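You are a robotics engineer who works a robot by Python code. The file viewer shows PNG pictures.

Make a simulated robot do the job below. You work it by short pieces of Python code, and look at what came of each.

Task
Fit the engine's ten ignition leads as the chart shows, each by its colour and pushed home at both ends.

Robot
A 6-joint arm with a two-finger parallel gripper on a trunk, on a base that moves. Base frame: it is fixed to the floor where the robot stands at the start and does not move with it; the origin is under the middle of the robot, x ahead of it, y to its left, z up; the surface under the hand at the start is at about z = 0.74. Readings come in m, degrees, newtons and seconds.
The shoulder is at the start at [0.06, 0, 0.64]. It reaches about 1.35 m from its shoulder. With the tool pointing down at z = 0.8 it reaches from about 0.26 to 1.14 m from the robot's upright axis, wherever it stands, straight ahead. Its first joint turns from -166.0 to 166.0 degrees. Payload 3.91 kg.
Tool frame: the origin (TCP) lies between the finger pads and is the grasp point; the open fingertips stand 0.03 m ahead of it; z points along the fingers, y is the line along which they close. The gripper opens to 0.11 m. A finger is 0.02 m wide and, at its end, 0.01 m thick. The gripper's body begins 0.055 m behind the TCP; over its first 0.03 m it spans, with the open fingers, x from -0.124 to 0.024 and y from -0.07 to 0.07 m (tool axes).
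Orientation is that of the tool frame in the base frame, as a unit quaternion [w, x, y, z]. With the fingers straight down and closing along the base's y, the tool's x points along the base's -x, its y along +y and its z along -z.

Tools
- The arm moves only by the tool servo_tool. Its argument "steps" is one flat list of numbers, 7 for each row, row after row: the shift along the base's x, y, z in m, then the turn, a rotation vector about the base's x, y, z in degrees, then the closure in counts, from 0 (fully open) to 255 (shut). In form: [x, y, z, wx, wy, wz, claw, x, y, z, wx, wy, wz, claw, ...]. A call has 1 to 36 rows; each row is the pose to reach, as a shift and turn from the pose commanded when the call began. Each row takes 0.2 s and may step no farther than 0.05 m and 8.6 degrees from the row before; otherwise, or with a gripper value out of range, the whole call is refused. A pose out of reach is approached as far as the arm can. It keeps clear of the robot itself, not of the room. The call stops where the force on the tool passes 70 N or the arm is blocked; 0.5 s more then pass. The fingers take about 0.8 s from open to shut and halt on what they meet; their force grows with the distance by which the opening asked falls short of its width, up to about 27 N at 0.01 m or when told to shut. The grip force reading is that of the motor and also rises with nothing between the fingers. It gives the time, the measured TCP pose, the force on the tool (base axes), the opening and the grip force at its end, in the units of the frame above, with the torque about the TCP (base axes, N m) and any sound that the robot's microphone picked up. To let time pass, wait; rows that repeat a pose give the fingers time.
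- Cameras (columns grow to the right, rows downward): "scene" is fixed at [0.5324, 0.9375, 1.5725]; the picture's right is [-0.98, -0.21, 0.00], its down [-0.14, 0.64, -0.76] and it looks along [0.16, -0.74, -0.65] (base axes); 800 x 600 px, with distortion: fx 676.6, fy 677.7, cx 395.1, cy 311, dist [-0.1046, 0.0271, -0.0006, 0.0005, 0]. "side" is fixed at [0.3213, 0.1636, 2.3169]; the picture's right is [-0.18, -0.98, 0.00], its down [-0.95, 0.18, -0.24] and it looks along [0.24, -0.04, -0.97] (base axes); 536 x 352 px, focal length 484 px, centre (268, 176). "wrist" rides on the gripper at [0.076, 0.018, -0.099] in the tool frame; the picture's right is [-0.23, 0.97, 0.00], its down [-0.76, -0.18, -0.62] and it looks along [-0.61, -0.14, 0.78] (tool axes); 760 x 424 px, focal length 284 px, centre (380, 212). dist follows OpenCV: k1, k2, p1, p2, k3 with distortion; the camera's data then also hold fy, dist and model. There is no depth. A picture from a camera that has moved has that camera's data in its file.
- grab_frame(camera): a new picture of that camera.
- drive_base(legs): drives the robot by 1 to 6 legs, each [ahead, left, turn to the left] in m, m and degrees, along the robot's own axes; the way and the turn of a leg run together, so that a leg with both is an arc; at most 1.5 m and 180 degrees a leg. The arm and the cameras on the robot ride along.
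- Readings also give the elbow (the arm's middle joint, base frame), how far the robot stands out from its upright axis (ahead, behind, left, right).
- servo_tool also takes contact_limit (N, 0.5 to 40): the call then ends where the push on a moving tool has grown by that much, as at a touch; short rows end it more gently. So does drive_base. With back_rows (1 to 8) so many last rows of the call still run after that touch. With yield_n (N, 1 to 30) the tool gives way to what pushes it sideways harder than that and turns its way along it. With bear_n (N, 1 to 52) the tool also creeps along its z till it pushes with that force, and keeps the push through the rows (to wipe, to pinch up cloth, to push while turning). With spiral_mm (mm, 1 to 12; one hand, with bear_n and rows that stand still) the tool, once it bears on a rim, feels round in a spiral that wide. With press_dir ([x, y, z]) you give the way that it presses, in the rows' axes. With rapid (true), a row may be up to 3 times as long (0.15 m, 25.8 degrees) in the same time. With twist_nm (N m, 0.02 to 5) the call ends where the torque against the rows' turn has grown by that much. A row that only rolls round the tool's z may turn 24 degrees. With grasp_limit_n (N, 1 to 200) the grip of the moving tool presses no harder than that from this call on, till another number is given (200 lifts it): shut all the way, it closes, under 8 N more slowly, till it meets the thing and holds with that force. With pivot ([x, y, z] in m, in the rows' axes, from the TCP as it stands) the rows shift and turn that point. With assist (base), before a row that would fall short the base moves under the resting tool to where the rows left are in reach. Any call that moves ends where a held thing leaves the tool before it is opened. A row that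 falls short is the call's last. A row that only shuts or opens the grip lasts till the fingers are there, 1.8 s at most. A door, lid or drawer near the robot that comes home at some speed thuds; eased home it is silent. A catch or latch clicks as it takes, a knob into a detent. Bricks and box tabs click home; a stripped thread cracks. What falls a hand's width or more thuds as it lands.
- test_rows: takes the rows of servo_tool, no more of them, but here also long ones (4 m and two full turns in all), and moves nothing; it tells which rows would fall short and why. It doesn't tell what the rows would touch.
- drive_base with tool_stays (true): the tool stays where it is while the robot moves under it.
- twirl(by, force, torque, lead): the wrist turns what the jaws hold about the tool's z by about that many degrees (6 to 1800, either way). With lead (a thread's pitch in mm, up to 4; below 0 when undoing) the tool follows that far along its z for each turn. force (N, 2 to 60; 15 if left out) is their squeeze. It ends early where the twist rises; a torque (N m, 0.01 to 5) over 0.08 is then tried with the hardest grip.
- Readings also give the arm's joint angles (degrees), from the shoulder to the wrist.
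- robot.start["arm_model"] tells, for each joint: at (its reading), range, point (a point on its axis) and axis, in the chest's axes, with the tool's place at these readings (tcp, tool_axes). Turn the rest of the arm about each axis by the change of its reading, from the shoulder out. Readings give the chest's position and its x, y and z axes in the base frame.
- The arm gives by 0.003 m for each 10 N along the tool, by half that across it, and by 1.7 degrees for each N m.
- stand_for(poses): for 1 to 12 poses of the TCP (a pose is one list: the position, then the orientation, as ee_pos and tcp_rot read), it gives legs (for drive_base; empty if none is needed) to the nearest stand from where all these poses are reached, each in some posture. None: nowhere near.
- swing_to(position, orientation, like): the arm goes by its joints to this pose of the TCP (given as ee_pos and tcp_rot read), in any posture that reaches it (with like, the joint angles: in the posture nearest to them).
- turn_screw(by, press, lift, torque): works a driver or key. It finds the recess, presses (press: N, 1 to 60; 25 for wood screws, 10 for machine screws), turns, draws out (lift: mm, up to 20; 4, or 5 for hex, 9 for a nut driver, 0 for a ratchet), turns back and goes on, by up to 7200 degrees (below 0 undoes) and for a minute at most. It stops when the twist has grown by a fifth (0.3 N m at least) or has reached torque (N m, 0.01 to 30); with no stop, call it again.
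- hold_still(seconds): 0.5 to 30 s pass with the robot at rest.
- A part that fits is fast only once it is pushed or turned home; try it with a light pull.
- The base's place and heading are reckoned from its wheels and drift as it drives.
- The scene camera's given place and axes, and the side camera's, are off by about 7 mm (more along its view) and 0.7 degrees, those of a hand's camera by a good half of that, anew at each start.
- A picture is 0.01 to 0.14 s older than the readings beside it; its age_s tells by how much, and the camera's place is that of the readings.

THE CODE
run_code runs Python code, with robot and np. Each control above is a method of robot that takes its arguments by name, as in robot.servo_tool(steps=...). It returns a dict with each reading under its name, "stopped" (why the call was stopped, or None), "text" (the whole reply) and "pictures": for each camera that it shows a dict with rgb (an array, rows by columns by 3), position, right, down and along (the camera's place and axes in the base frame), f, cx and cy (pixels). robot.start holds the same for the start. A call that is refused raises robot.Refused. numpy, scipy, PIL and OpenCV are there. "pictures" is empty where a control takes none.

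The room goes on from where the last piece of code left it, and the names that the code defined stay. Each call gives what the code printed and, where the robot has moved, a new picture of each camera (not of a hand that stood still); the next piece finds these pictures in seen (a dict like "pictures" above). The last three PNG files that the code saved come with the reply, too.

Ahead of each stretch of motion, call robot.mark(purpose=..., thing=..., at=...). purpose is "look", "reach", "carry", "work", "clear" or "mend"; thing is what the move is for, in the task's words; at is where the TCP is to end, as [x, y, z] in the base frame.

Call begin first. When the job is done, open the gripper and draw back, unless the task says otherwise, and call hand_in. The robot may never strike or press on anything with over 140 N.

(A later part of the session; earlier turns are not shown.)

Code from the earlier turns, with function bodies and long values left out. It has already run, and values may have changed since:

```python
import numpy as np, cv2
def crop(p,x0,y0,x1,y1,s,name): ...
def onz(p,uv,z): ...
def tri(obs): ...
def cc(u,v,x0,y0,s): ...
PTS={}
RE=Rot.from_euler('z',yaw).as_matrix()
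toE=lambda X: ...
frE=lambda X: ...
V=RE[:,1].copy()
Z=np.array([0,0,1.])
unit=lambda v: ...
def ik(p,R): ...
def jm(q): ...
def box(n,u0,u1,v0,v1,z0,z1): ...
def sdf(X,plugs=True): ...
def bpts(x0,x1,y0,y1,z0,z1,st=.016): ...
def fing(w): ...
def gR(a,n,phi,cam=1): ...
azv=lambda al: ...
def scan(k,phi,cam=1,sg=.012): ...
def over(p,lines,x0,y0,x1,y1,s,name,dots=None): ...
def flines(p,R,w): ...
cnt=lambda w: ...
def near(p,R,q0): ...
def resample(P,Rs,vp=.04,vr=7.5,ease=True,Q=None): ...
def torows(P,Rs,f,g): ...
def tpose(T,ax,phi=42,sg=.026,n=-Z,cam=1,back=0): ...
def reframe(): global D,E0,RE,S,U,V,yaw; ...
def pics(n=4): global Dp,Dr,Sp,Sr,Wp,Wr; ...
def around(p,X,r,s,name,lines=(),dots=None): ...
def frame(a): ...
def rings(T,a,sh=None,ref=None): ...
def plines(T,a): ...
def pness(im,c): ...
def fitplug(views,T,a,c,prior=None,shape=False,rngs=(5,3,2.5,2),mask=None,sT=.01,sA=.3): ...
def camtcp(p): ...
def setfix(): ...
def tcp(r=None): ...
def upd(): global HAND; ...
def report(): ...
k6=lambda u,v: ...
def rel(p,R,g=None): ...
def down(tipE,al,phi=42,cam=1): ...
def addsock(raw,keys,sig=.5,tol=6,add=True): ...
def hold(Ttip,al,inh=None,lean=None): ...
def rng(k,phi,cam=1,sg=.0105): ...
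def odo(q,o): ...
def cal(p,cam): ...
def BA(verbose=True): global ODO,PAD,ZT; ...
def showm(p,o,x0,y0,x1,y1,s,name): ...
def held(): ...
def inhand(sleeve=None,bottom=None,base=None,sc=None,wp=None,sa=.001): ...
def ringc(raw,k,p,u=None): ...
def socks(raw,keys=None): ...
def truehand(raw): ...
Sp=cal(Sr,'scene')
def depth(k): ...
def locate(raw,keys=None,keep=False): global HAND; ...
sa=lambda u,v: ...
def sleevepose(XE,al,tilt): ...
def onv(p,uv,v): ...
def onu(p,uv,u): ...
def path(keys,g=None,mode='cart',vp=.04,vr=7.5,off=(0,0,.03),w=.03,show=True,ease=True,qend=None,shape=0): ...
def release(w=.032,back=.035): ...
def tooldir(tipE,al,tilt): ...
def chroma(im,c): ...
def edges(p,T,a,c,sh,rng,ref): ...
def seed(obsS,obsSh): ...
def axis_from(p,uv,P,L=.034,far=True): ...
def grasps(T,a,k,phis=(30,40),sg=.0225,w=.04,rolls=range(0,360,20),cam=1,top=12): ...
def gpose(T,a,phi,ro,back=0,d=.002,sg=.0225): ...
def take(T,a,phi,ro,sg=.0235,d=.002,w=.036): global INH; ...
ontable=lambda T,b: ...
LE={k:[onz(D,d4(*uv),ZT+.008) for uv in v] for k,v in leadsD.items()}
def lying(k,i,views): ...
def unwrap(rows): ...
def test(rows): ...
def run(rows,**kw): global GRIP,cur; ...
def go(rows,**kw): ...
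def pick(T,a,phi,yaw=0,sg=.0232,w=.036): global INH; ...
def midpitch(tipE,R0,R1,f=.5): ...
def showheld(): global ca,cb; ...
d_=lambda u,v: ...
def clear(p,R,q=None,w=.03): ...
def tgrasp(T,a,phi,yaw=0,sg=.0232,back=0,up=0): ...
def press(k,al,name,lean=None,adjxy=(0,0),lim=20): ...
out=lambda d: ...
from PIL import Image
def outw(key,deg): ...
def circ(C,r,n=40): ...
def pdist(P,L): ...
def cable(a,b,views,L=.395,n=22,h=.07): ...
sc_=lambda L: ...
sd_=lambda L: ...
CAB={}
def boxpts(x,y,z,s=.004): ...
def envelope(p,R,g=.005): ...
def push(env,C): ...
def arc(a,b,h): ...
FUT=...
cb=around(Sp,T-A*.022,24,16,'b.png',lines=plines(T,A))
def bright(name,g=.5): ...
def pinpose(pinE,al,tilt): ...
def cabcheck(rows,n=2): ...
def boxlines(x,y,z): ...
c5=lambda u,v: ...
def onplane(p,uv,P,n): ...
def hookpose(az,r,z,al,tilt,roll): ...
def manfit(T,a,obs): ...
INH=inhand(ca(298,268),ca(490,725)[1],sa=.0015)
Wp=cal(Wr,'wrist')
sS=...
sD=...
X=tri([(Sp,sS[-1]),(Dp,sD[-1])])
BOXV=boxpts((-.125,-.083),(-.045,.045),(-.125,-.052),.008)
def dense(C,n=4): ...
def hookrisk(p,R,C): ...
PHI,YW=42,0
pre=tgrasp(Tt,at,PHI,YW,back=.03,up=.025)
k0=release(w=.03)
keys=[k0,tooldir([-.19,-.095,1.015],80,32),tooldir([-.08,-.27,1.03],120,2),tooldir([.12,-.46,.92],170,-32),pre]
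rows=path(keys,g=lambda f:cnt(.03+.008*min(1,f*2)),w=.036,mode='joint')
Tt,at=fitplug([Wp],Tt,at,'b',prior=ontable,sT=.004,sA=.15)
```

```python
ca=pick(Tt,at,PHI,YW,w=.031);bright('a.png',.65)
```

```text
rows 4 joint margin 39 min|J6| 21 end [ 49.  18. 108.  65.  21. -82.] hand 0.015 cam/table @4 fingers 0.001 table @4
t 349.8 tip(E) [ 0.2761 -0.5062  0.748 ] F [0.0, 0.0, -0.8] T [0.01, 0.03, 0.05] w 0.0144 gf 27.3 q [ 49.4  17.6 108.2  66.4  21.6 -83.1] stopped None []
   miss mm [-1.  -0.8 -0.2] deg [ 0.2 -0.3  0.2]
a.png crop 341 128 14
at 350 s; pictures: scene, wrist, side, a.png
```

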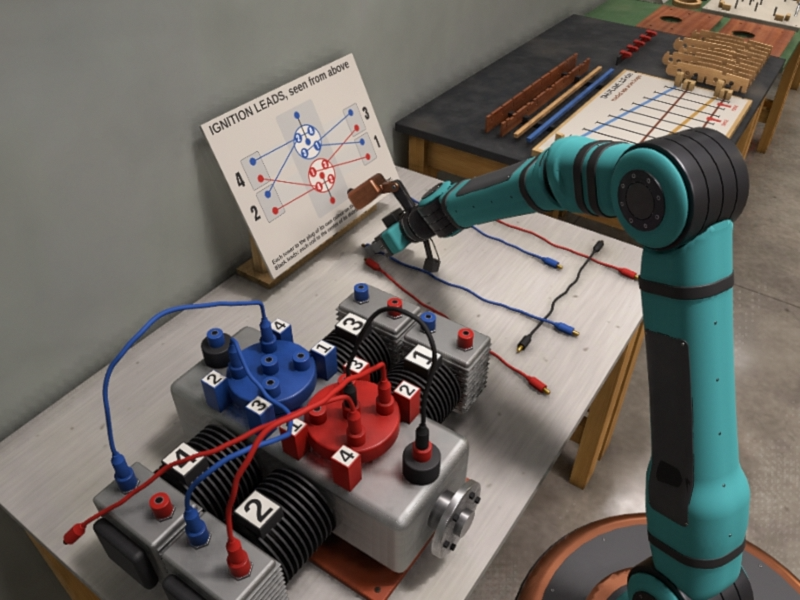

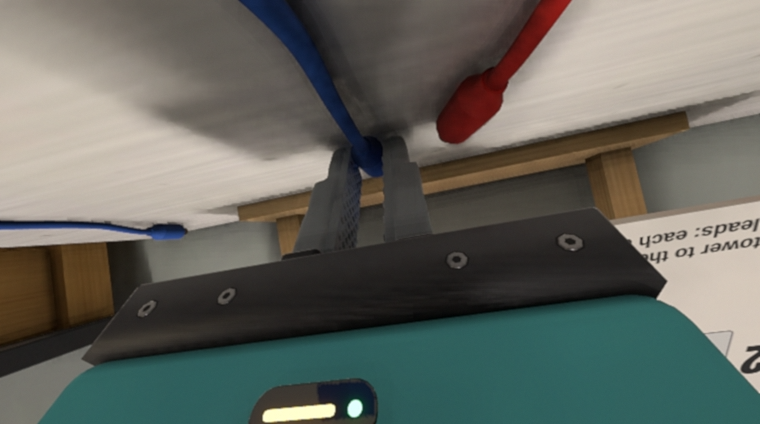

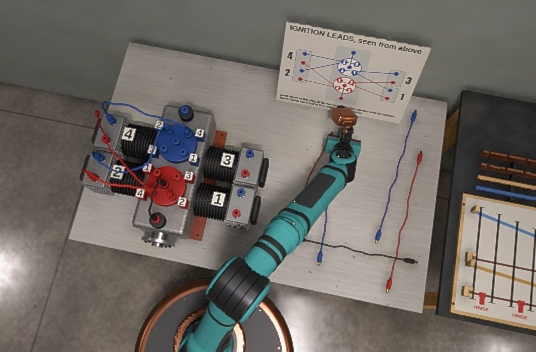

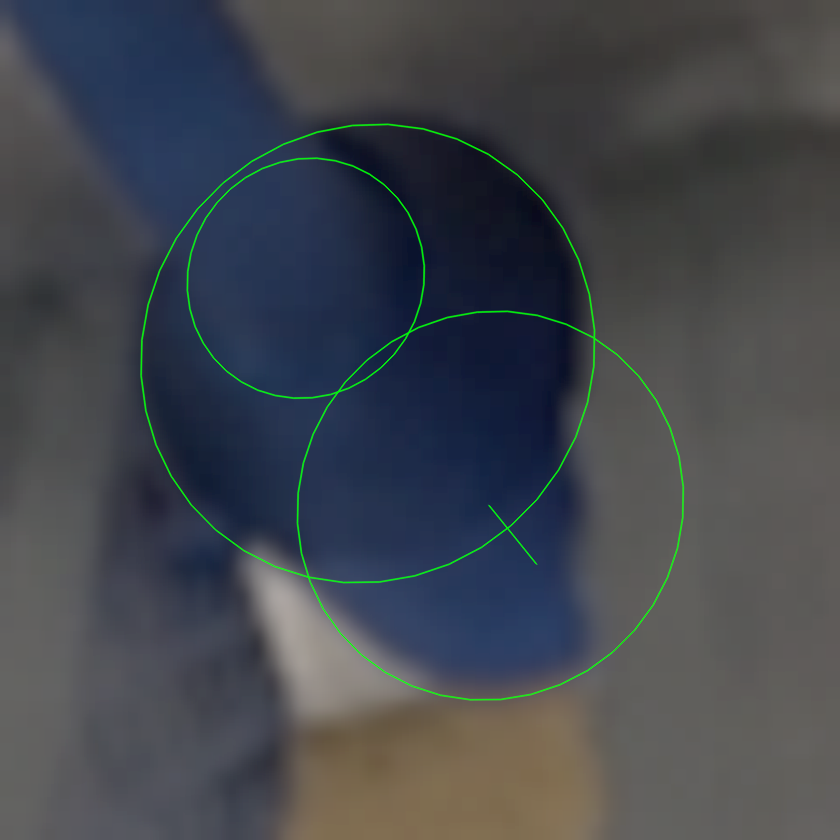

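```python
INH0=INH;INH=inhand(ca(302,268),ca(480,684)[1])
p0,R0=tcp();tipE=toE(p0+R0[:,2]*.03);AL=-80
keys=[tooldir(tipE+[-.025,0,.06],181,-44),tooldir([.13,-.505,.96],181,-28),tooldir([-.02,-.495,1.14],190,-6),tooldir([-.01,-.42,1.20],222,4),tooldir([.04,-.29,1.19],258,12),tooldir([.052,-.195,1.135],270,15)]
rows=path(keys,shape=6)
robot.mark(purpose='carry',thing='blue lead to blue tower 1',at=[float(x) for x in hold(PTS['B1']+Z*.016,AL)[0]])
go(rows);pics(2);showheld();bright('a.png',.65)
```

```text
inhand d [ 0.5 -0. ] tilt 0.5 scene off [0. 0. 0.] res [ 0. -0.  0.] [-0.0148 -0.      0.0479] [-0.6621  0.      0.7494]
rows 30 joint margin 7 min|J6| 22 end [ 17.  -0.  81. -15. 100. -87.] hand 0.021 cam/table @1 fingers 0.005 table @1
every row is in reach
t 356.2 tip(E) [ 0.0525 -0.1945  1.1351] F [-0.1, -0.2, -1.1] T [0.03, -0.02, 0.0] w 0.0143 gf 26.6 q [ 16.9  -0.6  81.5 -14.8  99.9 -86.8] stopped None []
   miss mm [0.6 0.2 0.1] deg [ 0.2 -0.3 -0.1]
a.png crop 341 127 12
b.png crop 330 141 12
at 357 s; pictures: scene, wrist, side, b.png, a.png
```

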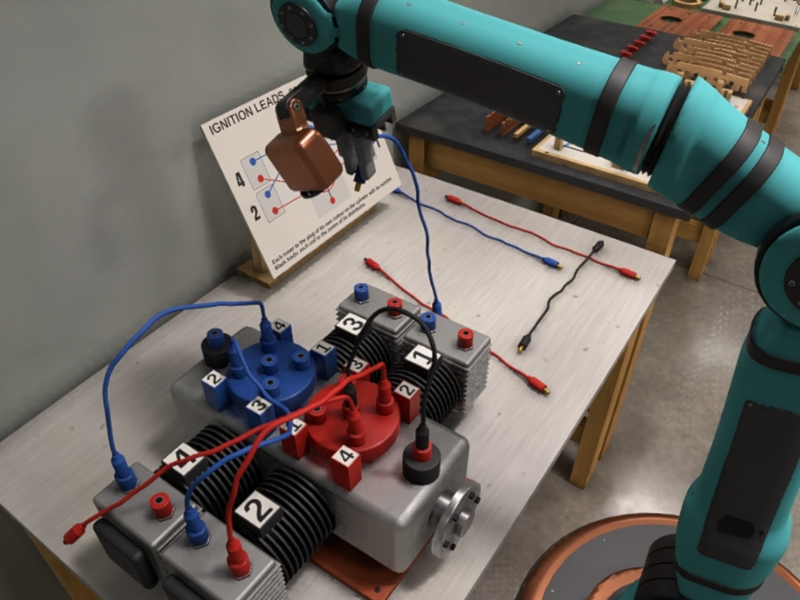

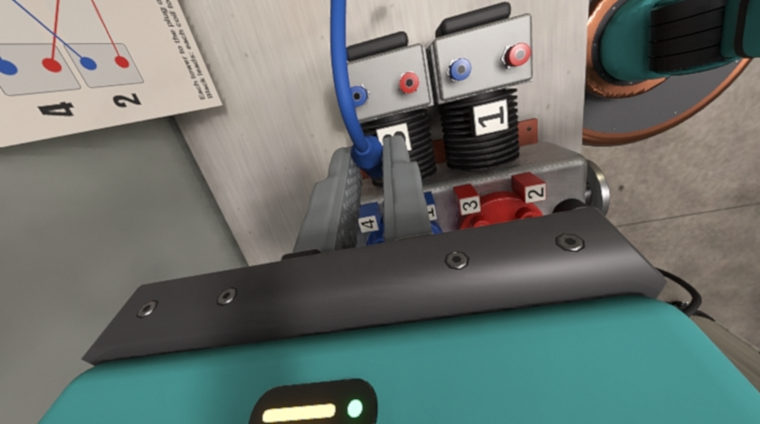

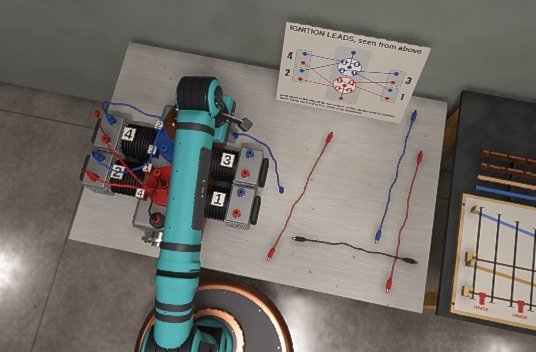

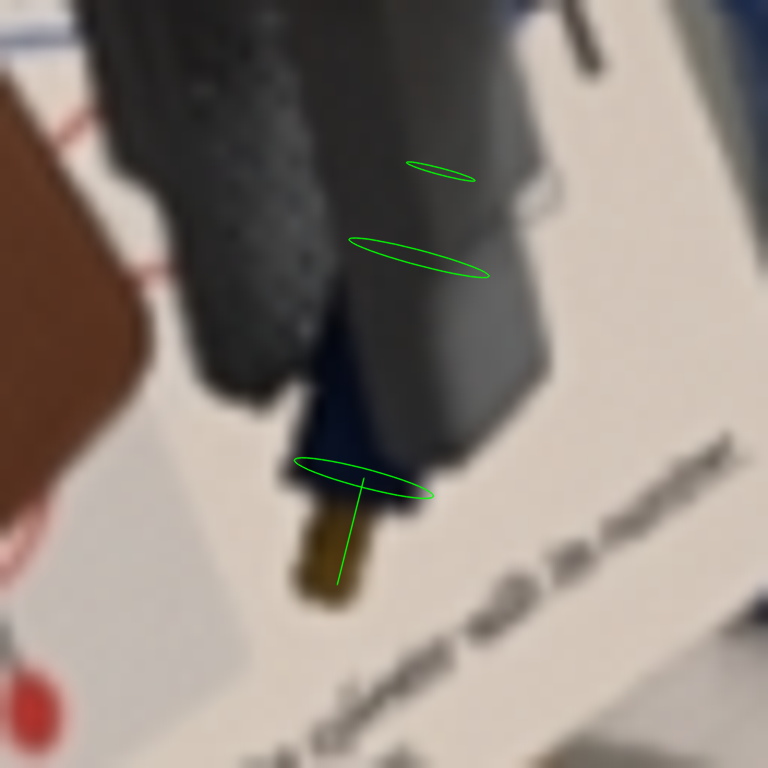

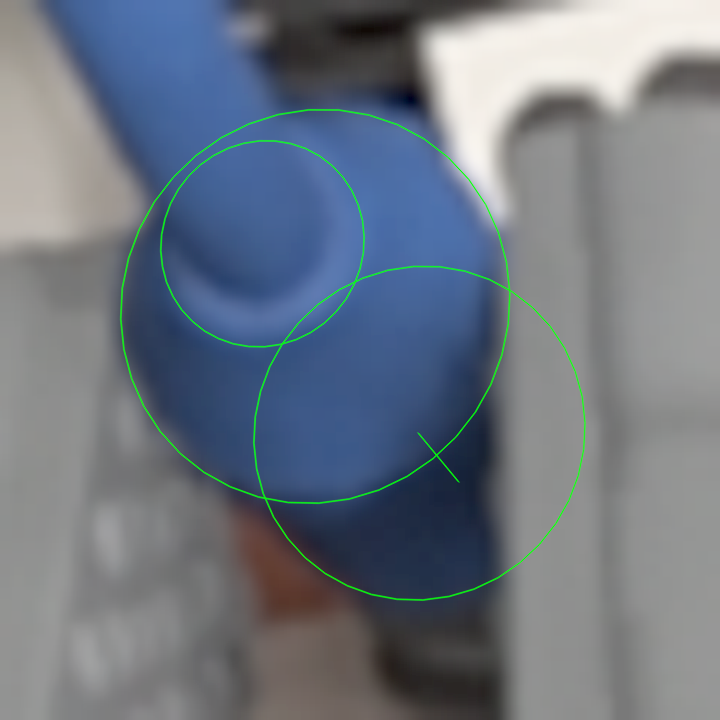

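```python
INH=inhand(ca(261,242),ca(430,610)[1],base=INH0,sc=[(Sp,.012,cb(350,494)),(Sp,.0,cb(322,605))],sa=.0015)
def strip(n=5,sb=(370,120,470,330),db=(220,110,310,210)):
    a=[];b=[]
    for i in range(n):
        s=robot.grab_frame(camera='scene')['pictures']['scene'];d=robot.grab_frame(camera='side')['pictures']['side']
        a.append(s['rgb'][sb[1]:sb[3],sb[0]:sb[2]]);b.append(d['rgb'][db[1]:db[3],db[0]:db[2]])
    a,b=np.hstack(a),np.hstack(b);Image.fromarray(a).resize((a.shape[1]*3,a.shape[0]*3),Image.LANCZOS).save('a.png');Image.fromarray(b).resize((b.shape[1]*4,b.shape[0]*4),Image.LANCZOS).save('b.png')
strip()
```

```text
inhand d [0.4 1.2] tilt -0.7 scene off [ 0.7  0.6 -0.6] res [ 0.2 -0.   0.1  0.2  0.3  0.2 -0.6] [-0.0161  0.      0.0484] [-0.6779  0.      0.7351]
at 362 s; pictures: a.png, b.png
```

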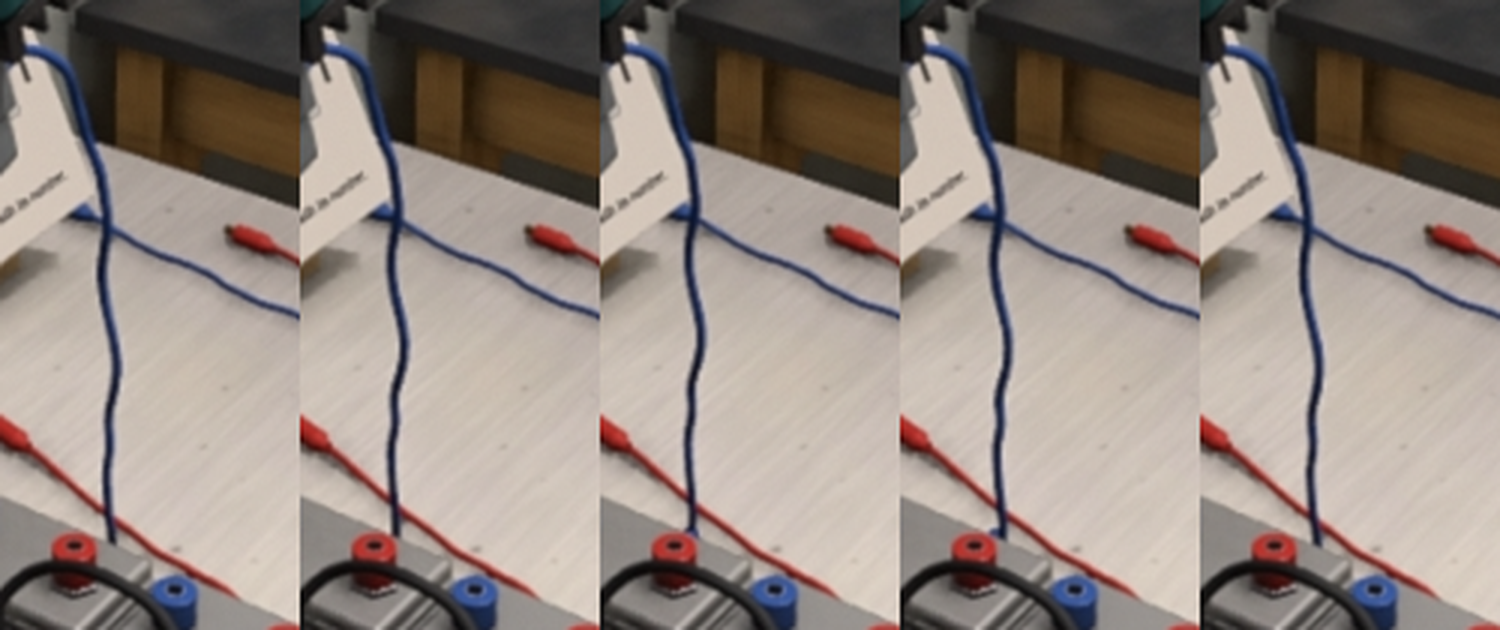

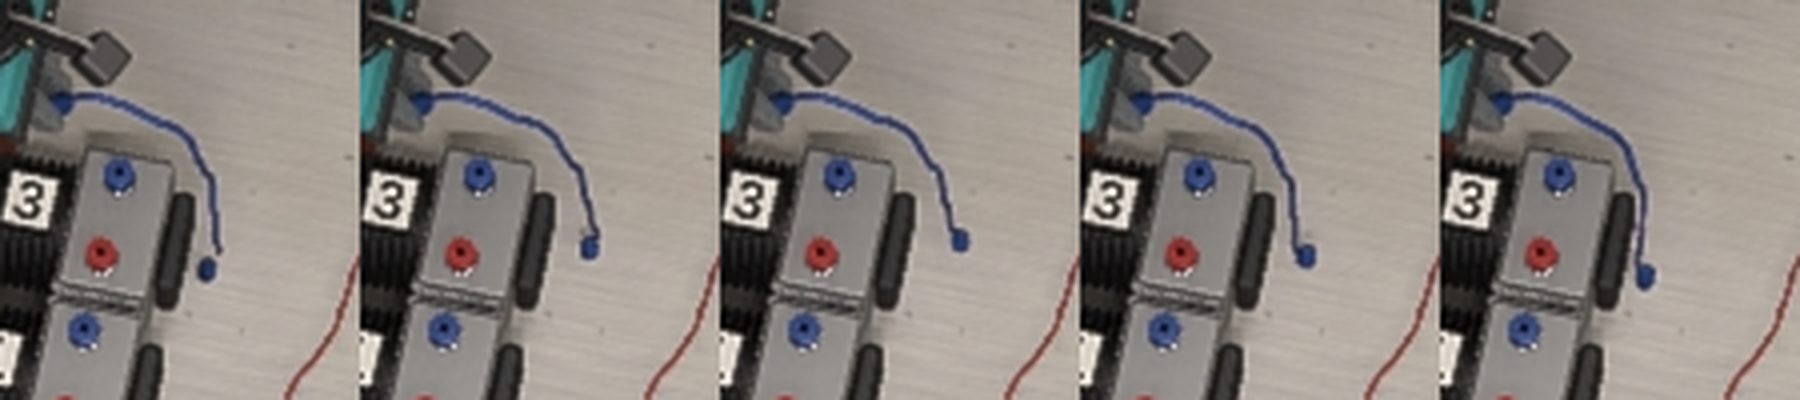

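```python
print(toE(onz(Dp,(276.5,173.7),.815)))
keys=[pinpose([.052,-.125,1.095],272,15),pinpose([.044,-.07,1.06],278,18),pinpose([.039,-.036,1.01],280,28),hold(PTS['B1']+Z*.015,AL)]
rows=path(keys,vp=.022,vr=5,shape=2,w=.015);cabcheck(rows)
go(rows);pics(3);o=locate(Wr);Wp=cal(Wr,'wrist');depth('B1');showheld();bright('a.png',.65);crop(Dp,150,110,310,240,8,'c.png')
```

```text
[ 0.0617 -0.3123  0.815 ]
rows 13 joint margin 15 min|J6| 94 end [ -9.   3. 100. -39.  94. -66.] hand 0.043 copper/post @13 fingers 0.033 B1 @13
1 [ 0.053 -0.173  1.111] 
3 [ 0.052 -0.132  1.098] 
5 [ 0.048 -0.094  1.078] 
7 [ 0.043 -0.063  1.052] 
9 [ 0.04  -0.041  1.02 ] 
11 [ 0.038 -0.031  0.985] 
13 [ 0.038 -0.03   0.959] R4:7
13 [ 0.038 -0.03   0.959] R4:7
every row is in reach
t 368.2 tip(E) [ 0.0385 -0.0302  0.982 ] F [0.1, 0.2, -0.5] T [0.02, 0.0, 0.0] w 0.0143 gf 27.7 q [ -8.4   2.5  99.9 -39.4  94.4 -66.5] stopped None []
   miss mm [-0.  -1.3 -1.6] deg [0.  0.4 0. ]
{'R3': [-1.3, -3.0]}
pose fix mm [ 0.   1.8 -0.1] res px 0.05
depth -13.3 mm, off [-0.3  0.6]
a.png crop 341 128 12
b.png crop 266 304 12
at 368 s; pictures: scene, wrist, side, b.png, a.png, c.png
```

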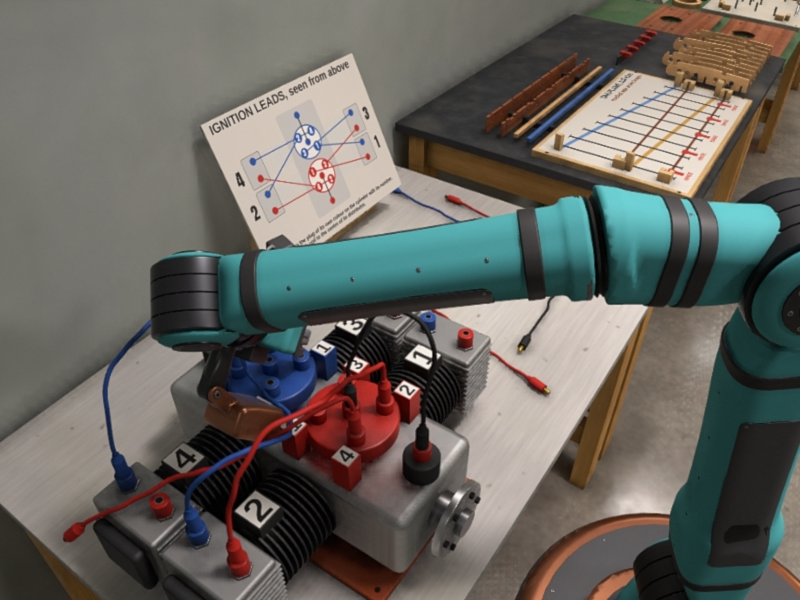

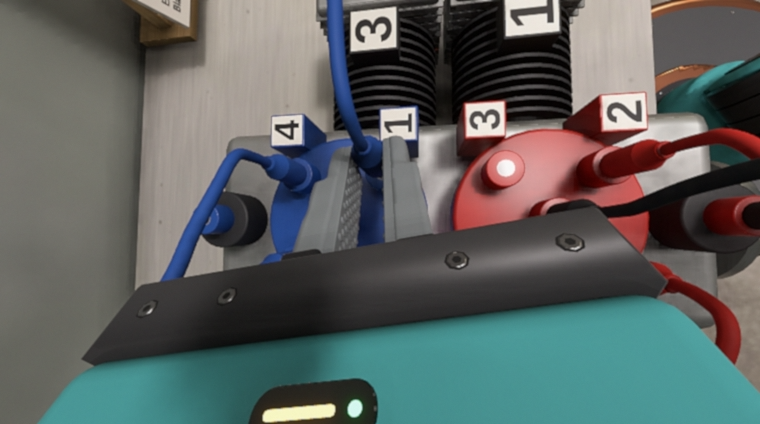

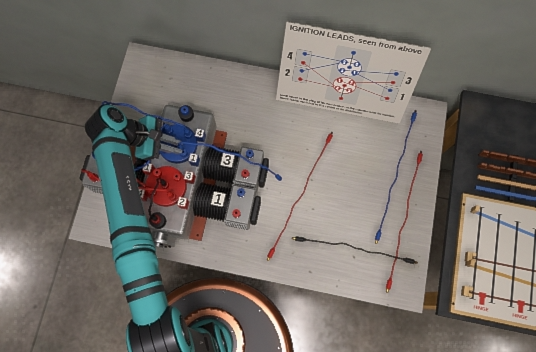

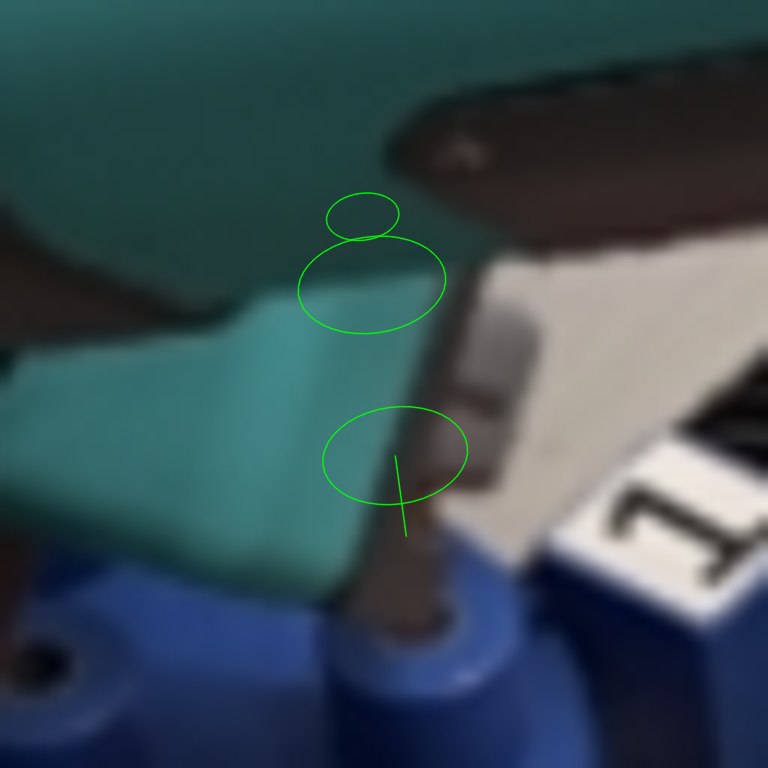

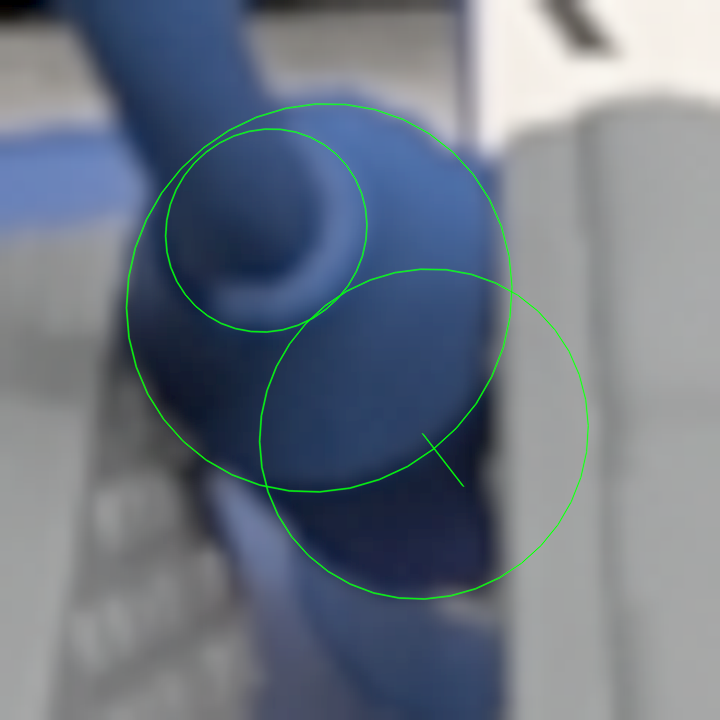

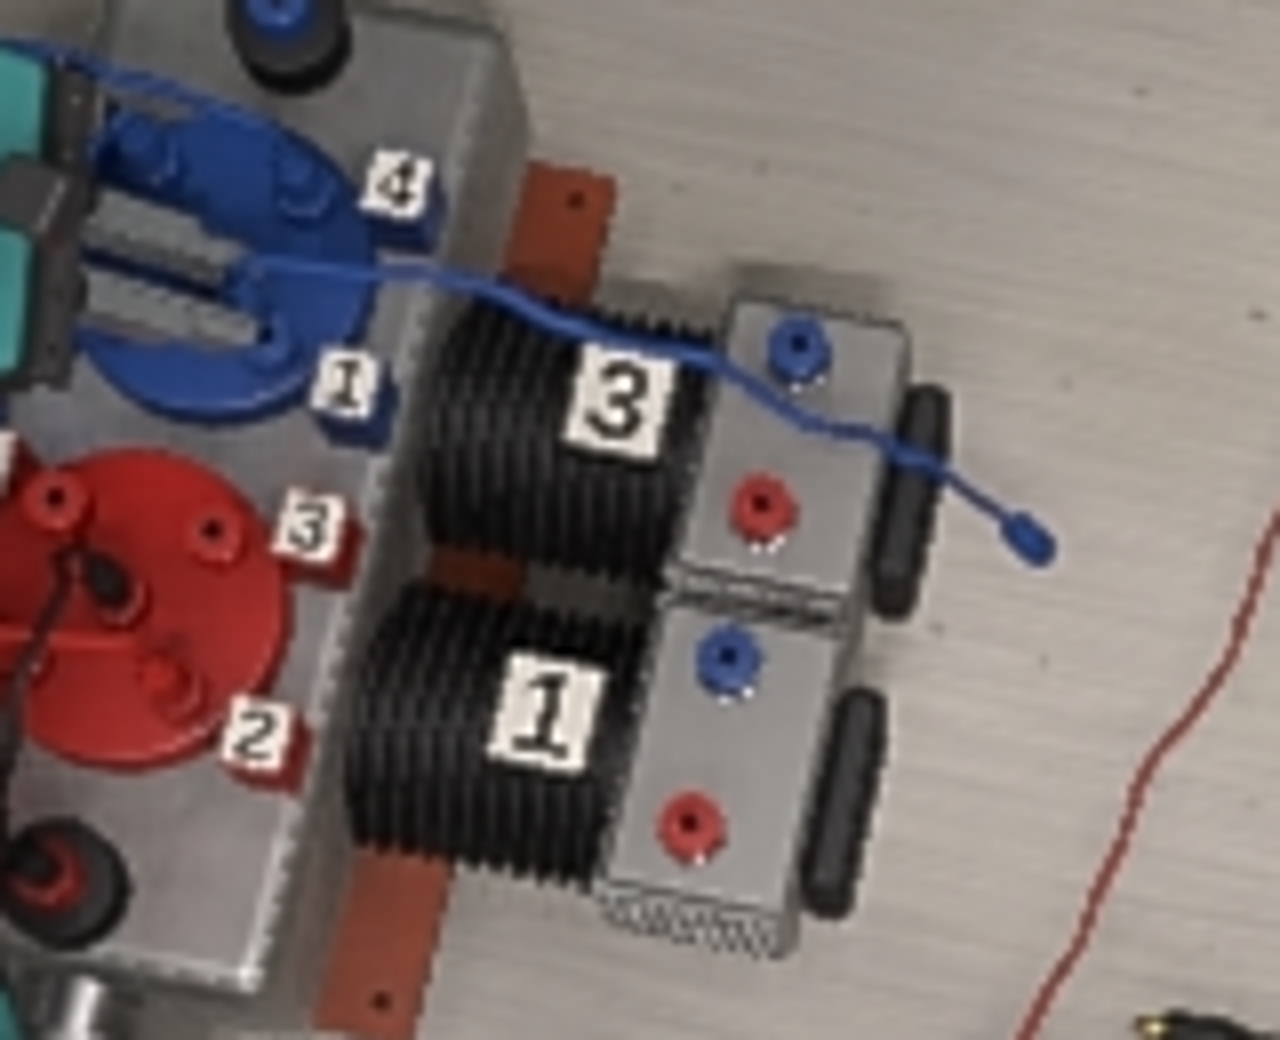

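```python
ok=press('B1',AL,'blue lead into blue tower 1');pics(4);D1=Dp
crop(Sp,50,280,400,580,4,'a.png');crop(Dp,240,150,300,200,18,'b.png')
```

```text
t 370.7 tip(E) [ 0.0378 -0.0304  0.9564] F [-1.6, -4.0, 15.8] T [-0.38, 0.15, -0.06] w 0.0143 gf 27.2 q [ -8.6   3.  102.3 -40.1  92.4 -64. ] stopped None ['heard: snap']
   miss mm [-0.9 -0.8  5.5] deg [-1.  -0.  -0.1]
depth 12.1 mm, off [-0.8 -1.6]
t 371.4 tip(E) [ 0.0374 -0.0303  0.9563] F [-0.6, -3.2, -6.0] T [0.03, 0.01, -0.06] w 0.0143 gf 27.3 q [ -8.4   2.8 102.3 -39.6  92.2 -64.3] stopped None []
   miss mm [-0.3 -0.  -7.4] deg [ 0.6 -0.1  0. ]
depth 12.2 mm, off [-1.1 -1.1]
HOME
at 371 s; pictures: scene, wrist, side, a.png, b.png
```

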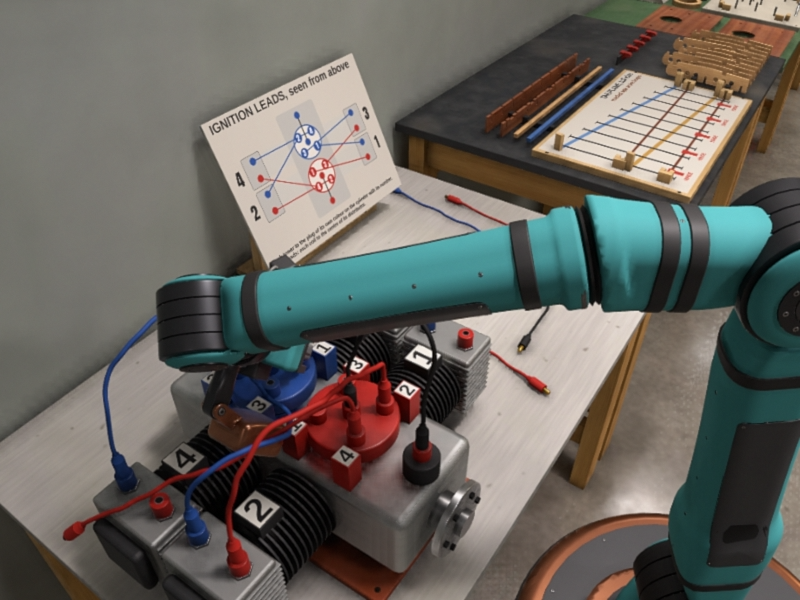

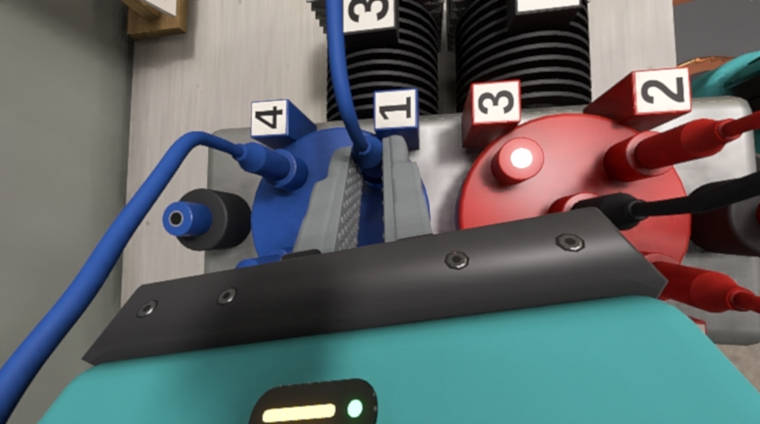

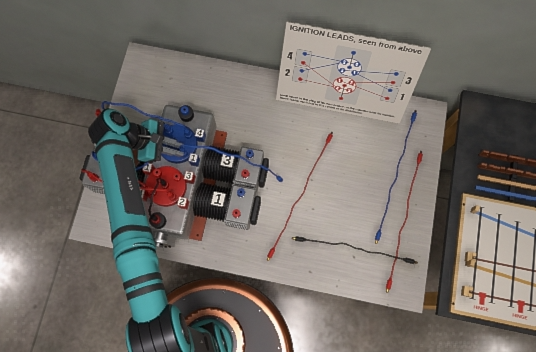

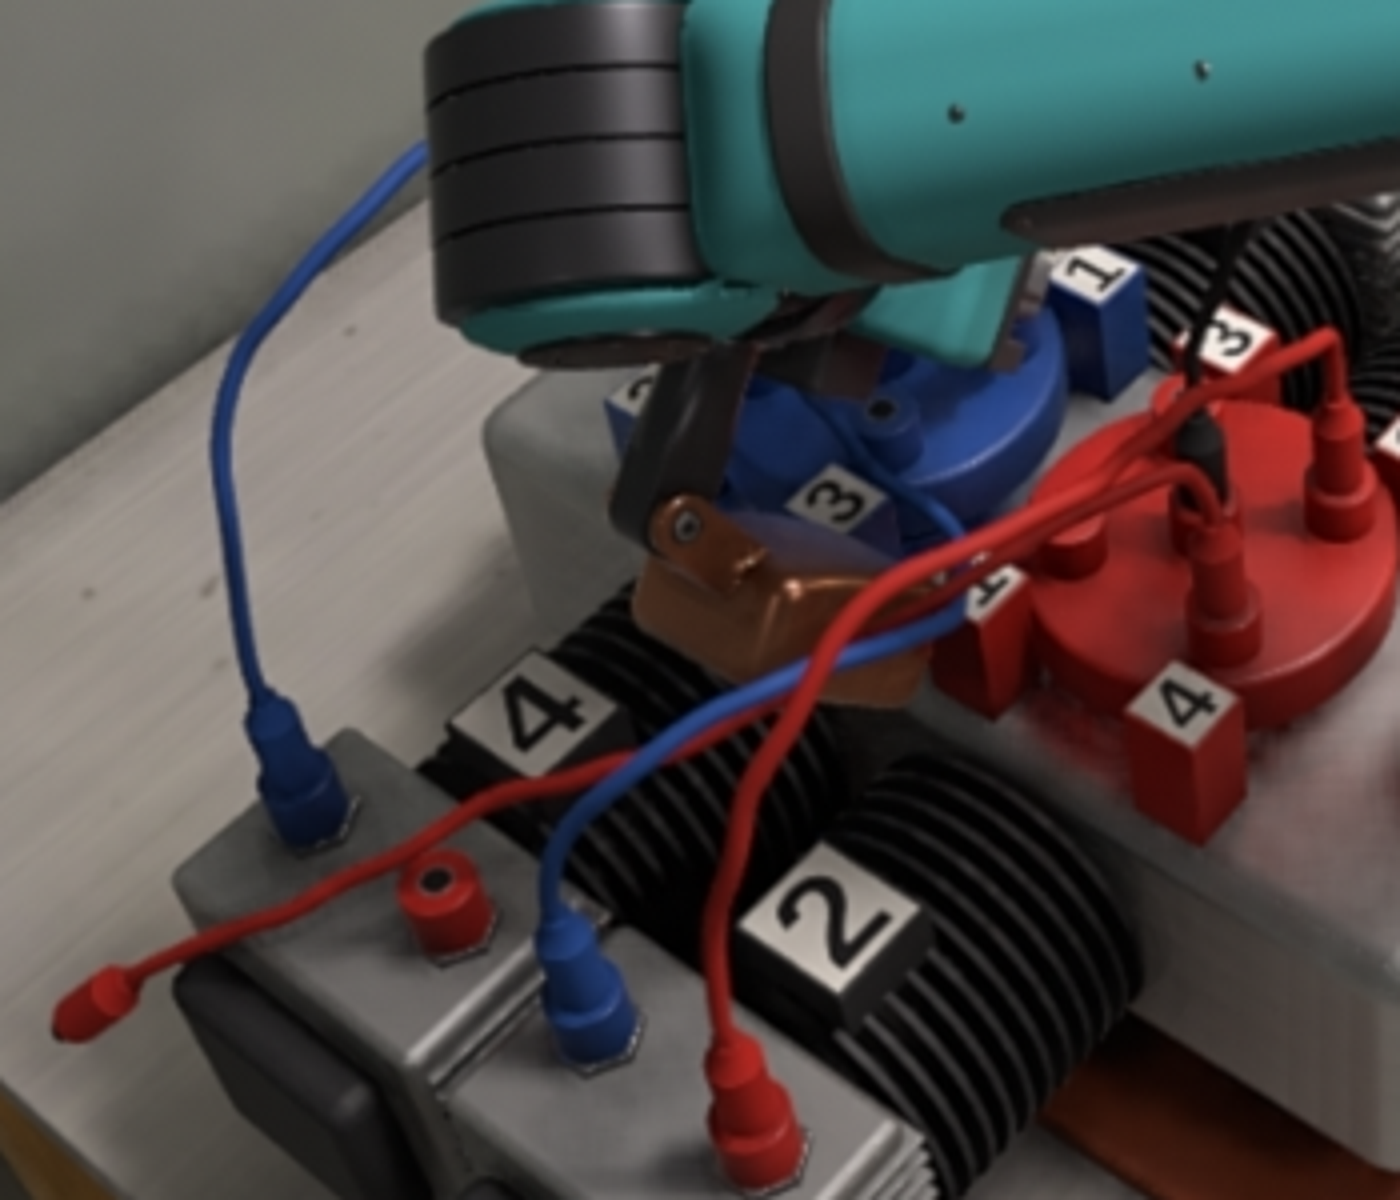

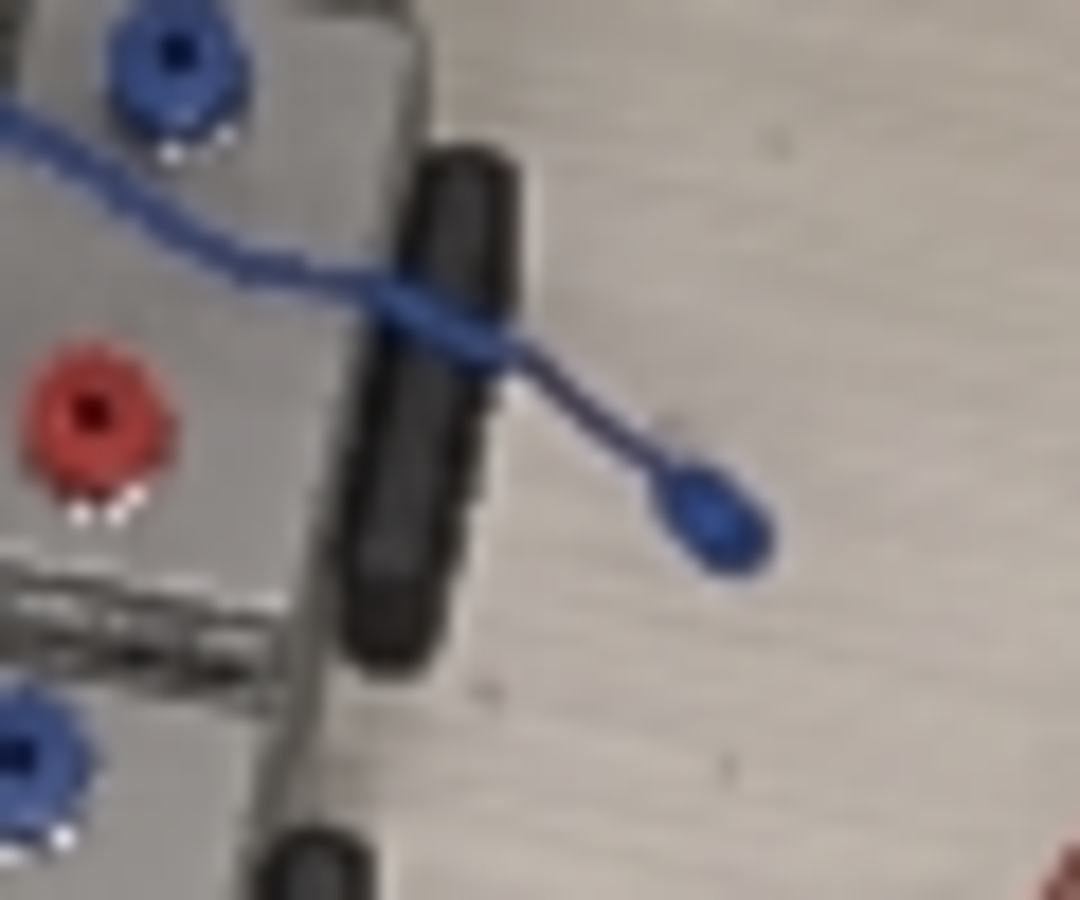

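```python
Cg=onz(Dp,cc(712,520,240,150,18),.80);print(toE(Cg))
CAB['B1']=np.array([frE(x) for x in [(.038,-.03,.98),(.04,-.04,1.01),(.045,-.08,1.01),(.05,-.14,.97),(.055,-.2,.93),(.06,-.26,.893)]])
k0=release(w=.028);p,R=tcp();tipE=toE(p+R[:,2]*.03);bk=toE(p)-tipE
keys=[tooldir(tipE+bk*.9+[-.003,0,.004],280,40),tooldir([.025,.005,1.04],280,24),tooldir([.025,-.04,1.10],262,6),tooldir([.04,-.2,1.07],205,0),tooldir([.05,-.37,.97],162,0),tooldir([.05,-.395,.885],155,0)]
rows=path(keys,g=lambda f:cnt(.028+.014*np.clip(f*3-.6,0,1)),mode='joint',w=.03);cabcheck(rows,2)
ag=unit(-V*.4-Z);Tg=Cg+ag*.025
robot.mark(purpose='reach',thing='free plug of the blue lead of tower 1',at=[float(x) for x in gpose(Tg,ag,40,90)[0]])
go(rows);pics(3);crop(Wp,280,0,640,300,3,'a.png');crop(Sp,50,280,400,580,3,'b.png')
```

```text
[ 0.0519 -0.3231  0.8   ]
t 372.1 tip(E) [ 0.0388 -0.027   0.9568] F [0.2, -0.6, 0.4] T [0.0, -0.02, -0.06] w 0.028 gf 0.0 q [ -8.5   2.8 102.1 -39.5  92.2 -64.4] stopped None []
   miss mm [2.5 2.4 2.6] deg [ 0.2 -0.1  0. ]
rows 24 joint margin 17 min|J6| 74 end [ 42.   2. 104.   0.  74.   5.] hand 0.045 copper/post @1 fingers 0.008 plugB1 @1
1 [ 0.035 -0.015  0.947] R4:9
3 [0.025 0.01  1.004] 
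5 [0.024 0.004 1.051] 
7 [ 0.027 -0.025  1.08 ] 
9 [ 0.033 -0.065  1.078] 
11 [ 0.041 -0.105  1.071] 
13 [ 0.049 -0.148  1.062] 
15 [ 0.055 -0.197  1.051] 
17 [ 0.06  -0.256  1.031] 
19 [ 0.064 -0.32   0.999] 
21 [ 0.065 -0.378  0.946] 
23 [ 0.065 -0.399  0.88 ] 
24 [ 0.065 -0.402  0.867] 
every row is in reach
t 378.1 tip(E) [ 0.0491 -0.3982  0.8852] F [0.1, 0.0, 0.2] T [0.01, 0.01, 0.03] w 0.0422 gf 0.1 q [ 42.5   1.9 104.2   0.   73.9   4.7] stopped None []
   miss mm [-1.9 -2.7  0.2] deg [0.2 0.2 0.3]
at 378 s; pictures: scene, wrist, side, a.png, b.png
```

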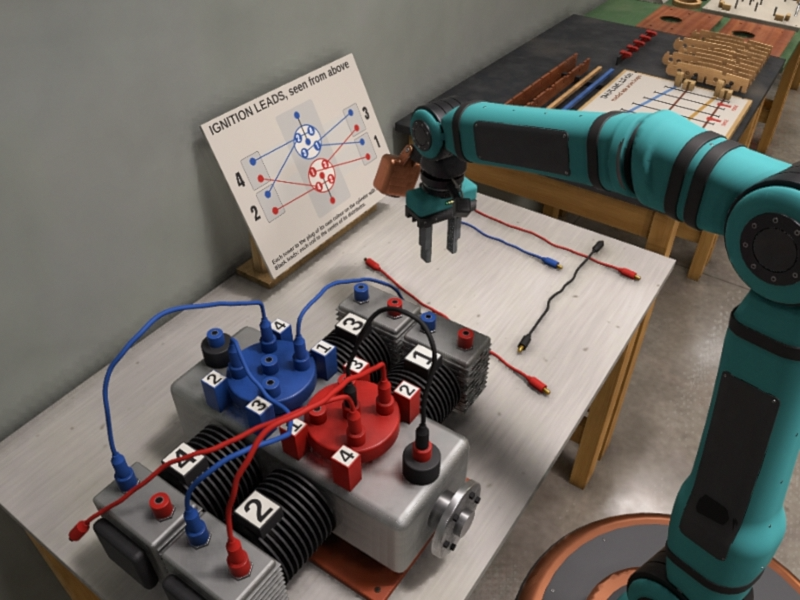

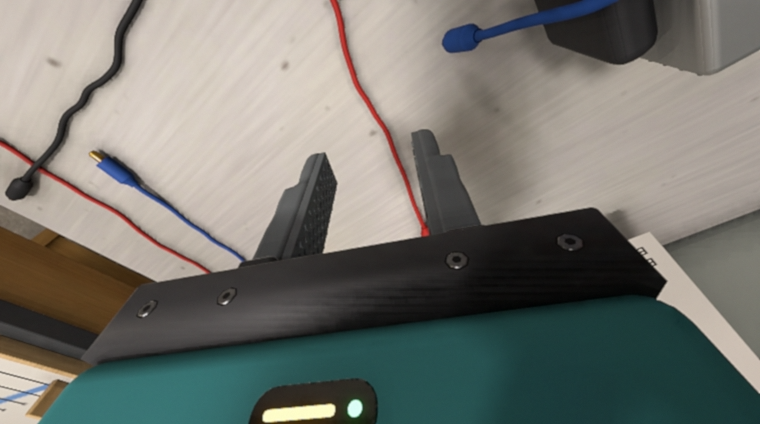

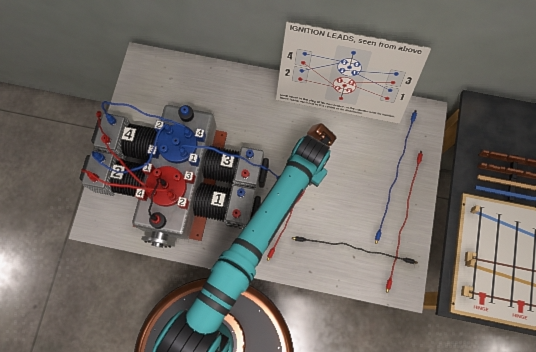

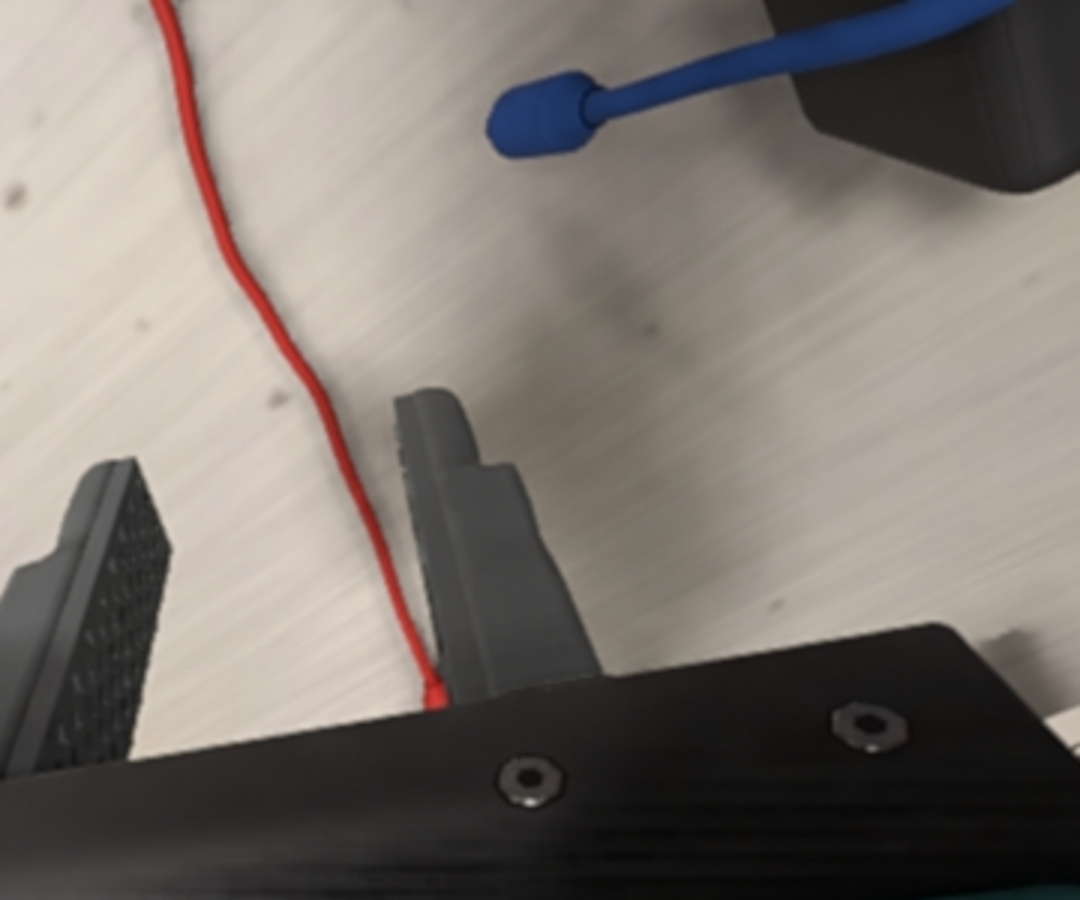

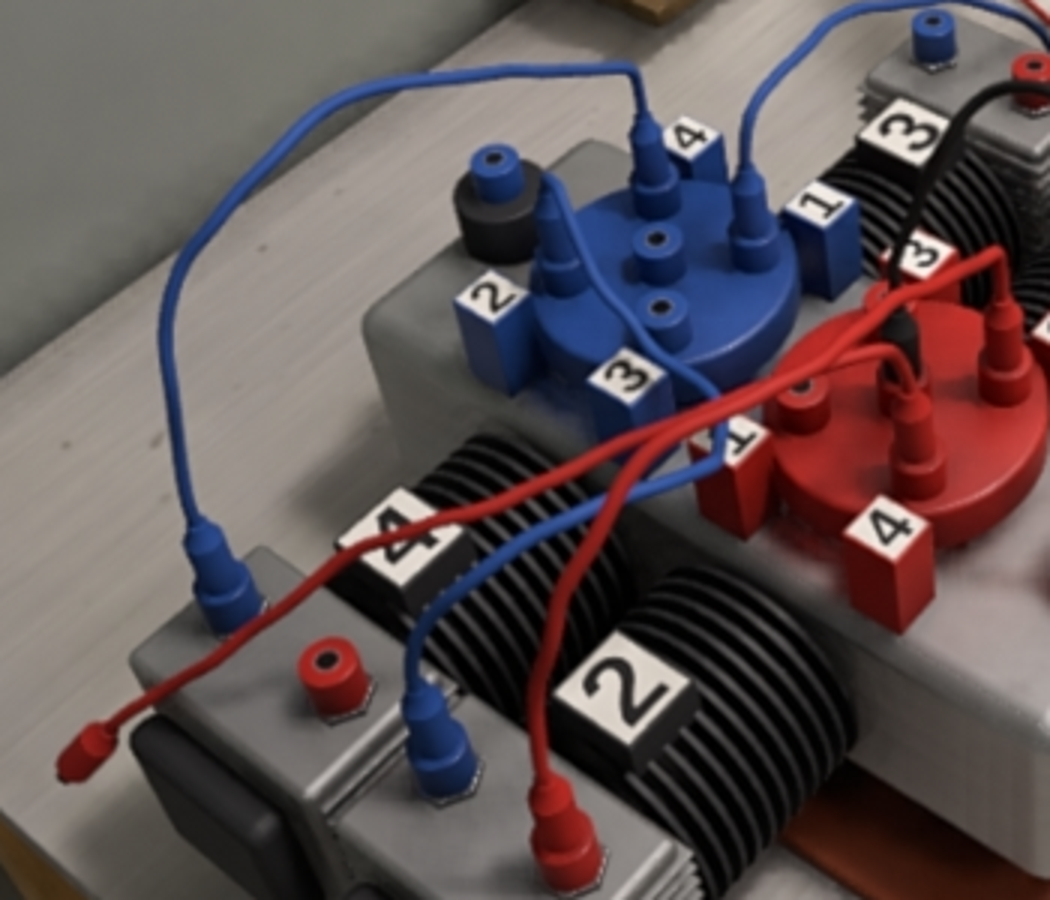

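```python
sl=tri([(Wp,cc(594,108,280,0,3)),(D1,cc(680,490,240,150,18))]);print(toE(sl[0]),sl[1])
ag=axis_from(Wp,cc(525,122,280,0,3),sl[0]);Tg=sl[0]+ag*.046;print(toE(Tg),ag@RE)
W1=Wp
Tt,at=fitplug([Wp,D1],Tg,ag,'b')
around(Wp,Tt-at*.025,45,9,'a.png',lines=plines(Tt,at));around(D1,Tt-at*.025,14,24,'b.png',lines=plines(Tt,at))
for ro in (75,90,105):
    for phi in (35,42):
        p,R=gpose(Tt,at,phi,ro);q=ik(p,R)[0];print(ro,phi,np.round(q),clear(p,R,q,.04),R[:,2]@RE)
```

```text
[ 0.057  -0.3163  0.7968] [array([0. , 0.1]), array([-0.,  0.])]
[ 0.058  -0.3299  0.7529] [ 0.0218 -0.2965 -0.9548]
fit n [56, 14] rms px 0.27 tip [ 0.0548 -0.3331  0.7603] axis [-0.0046 -0.3472 -0.9378] 
a.png crop 416 0 9
b.png crop 266 165 24
75 35 [ 41.   3. 116.  18.  59.  76.] (np.float64(0.0306), 'body/cover3', np.float64(0.028), 'cover3') [ 0.1529  0.2327 -0.9604]
75 42 [ 44.   3. 117.  26.  61.  69.] (np.float64(0.0412), 'body/cover3', np.float64(0.0282), 'cover3') [ 0.1794  0.3453 -0.9212]
90 35 [ 41.   6. 112.  15.  68.  65.] (np.float64(0.0271), 'cam/b3', np.float64(0.0348), 'cover3') [-0.0048  0.2535 -0.9673]
90 42 [ 43.   7. 112.  21.  71.  60.] (np.float64(0.0397), 'cam/head3', np.float64(0.0351), 'cover3') [-0.0046  0.3695 -0.9292]
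105 35 [ 39.   9. 109.  10.  76.  55.] (np.float64(0.0212), 'cam/b3', np.float64(0.028), 'cover3') [-0.1623  0.2328 -0.9589]
105 42 [ 41.  10. 108.  16.  80.  52.] (np.float64(0.0345), 'cam/head3', np.float64(0.0282), 'cover3') [-0.1883  0.3453 -0.9194]
at 378 s; pictures: a.png, b.png
```

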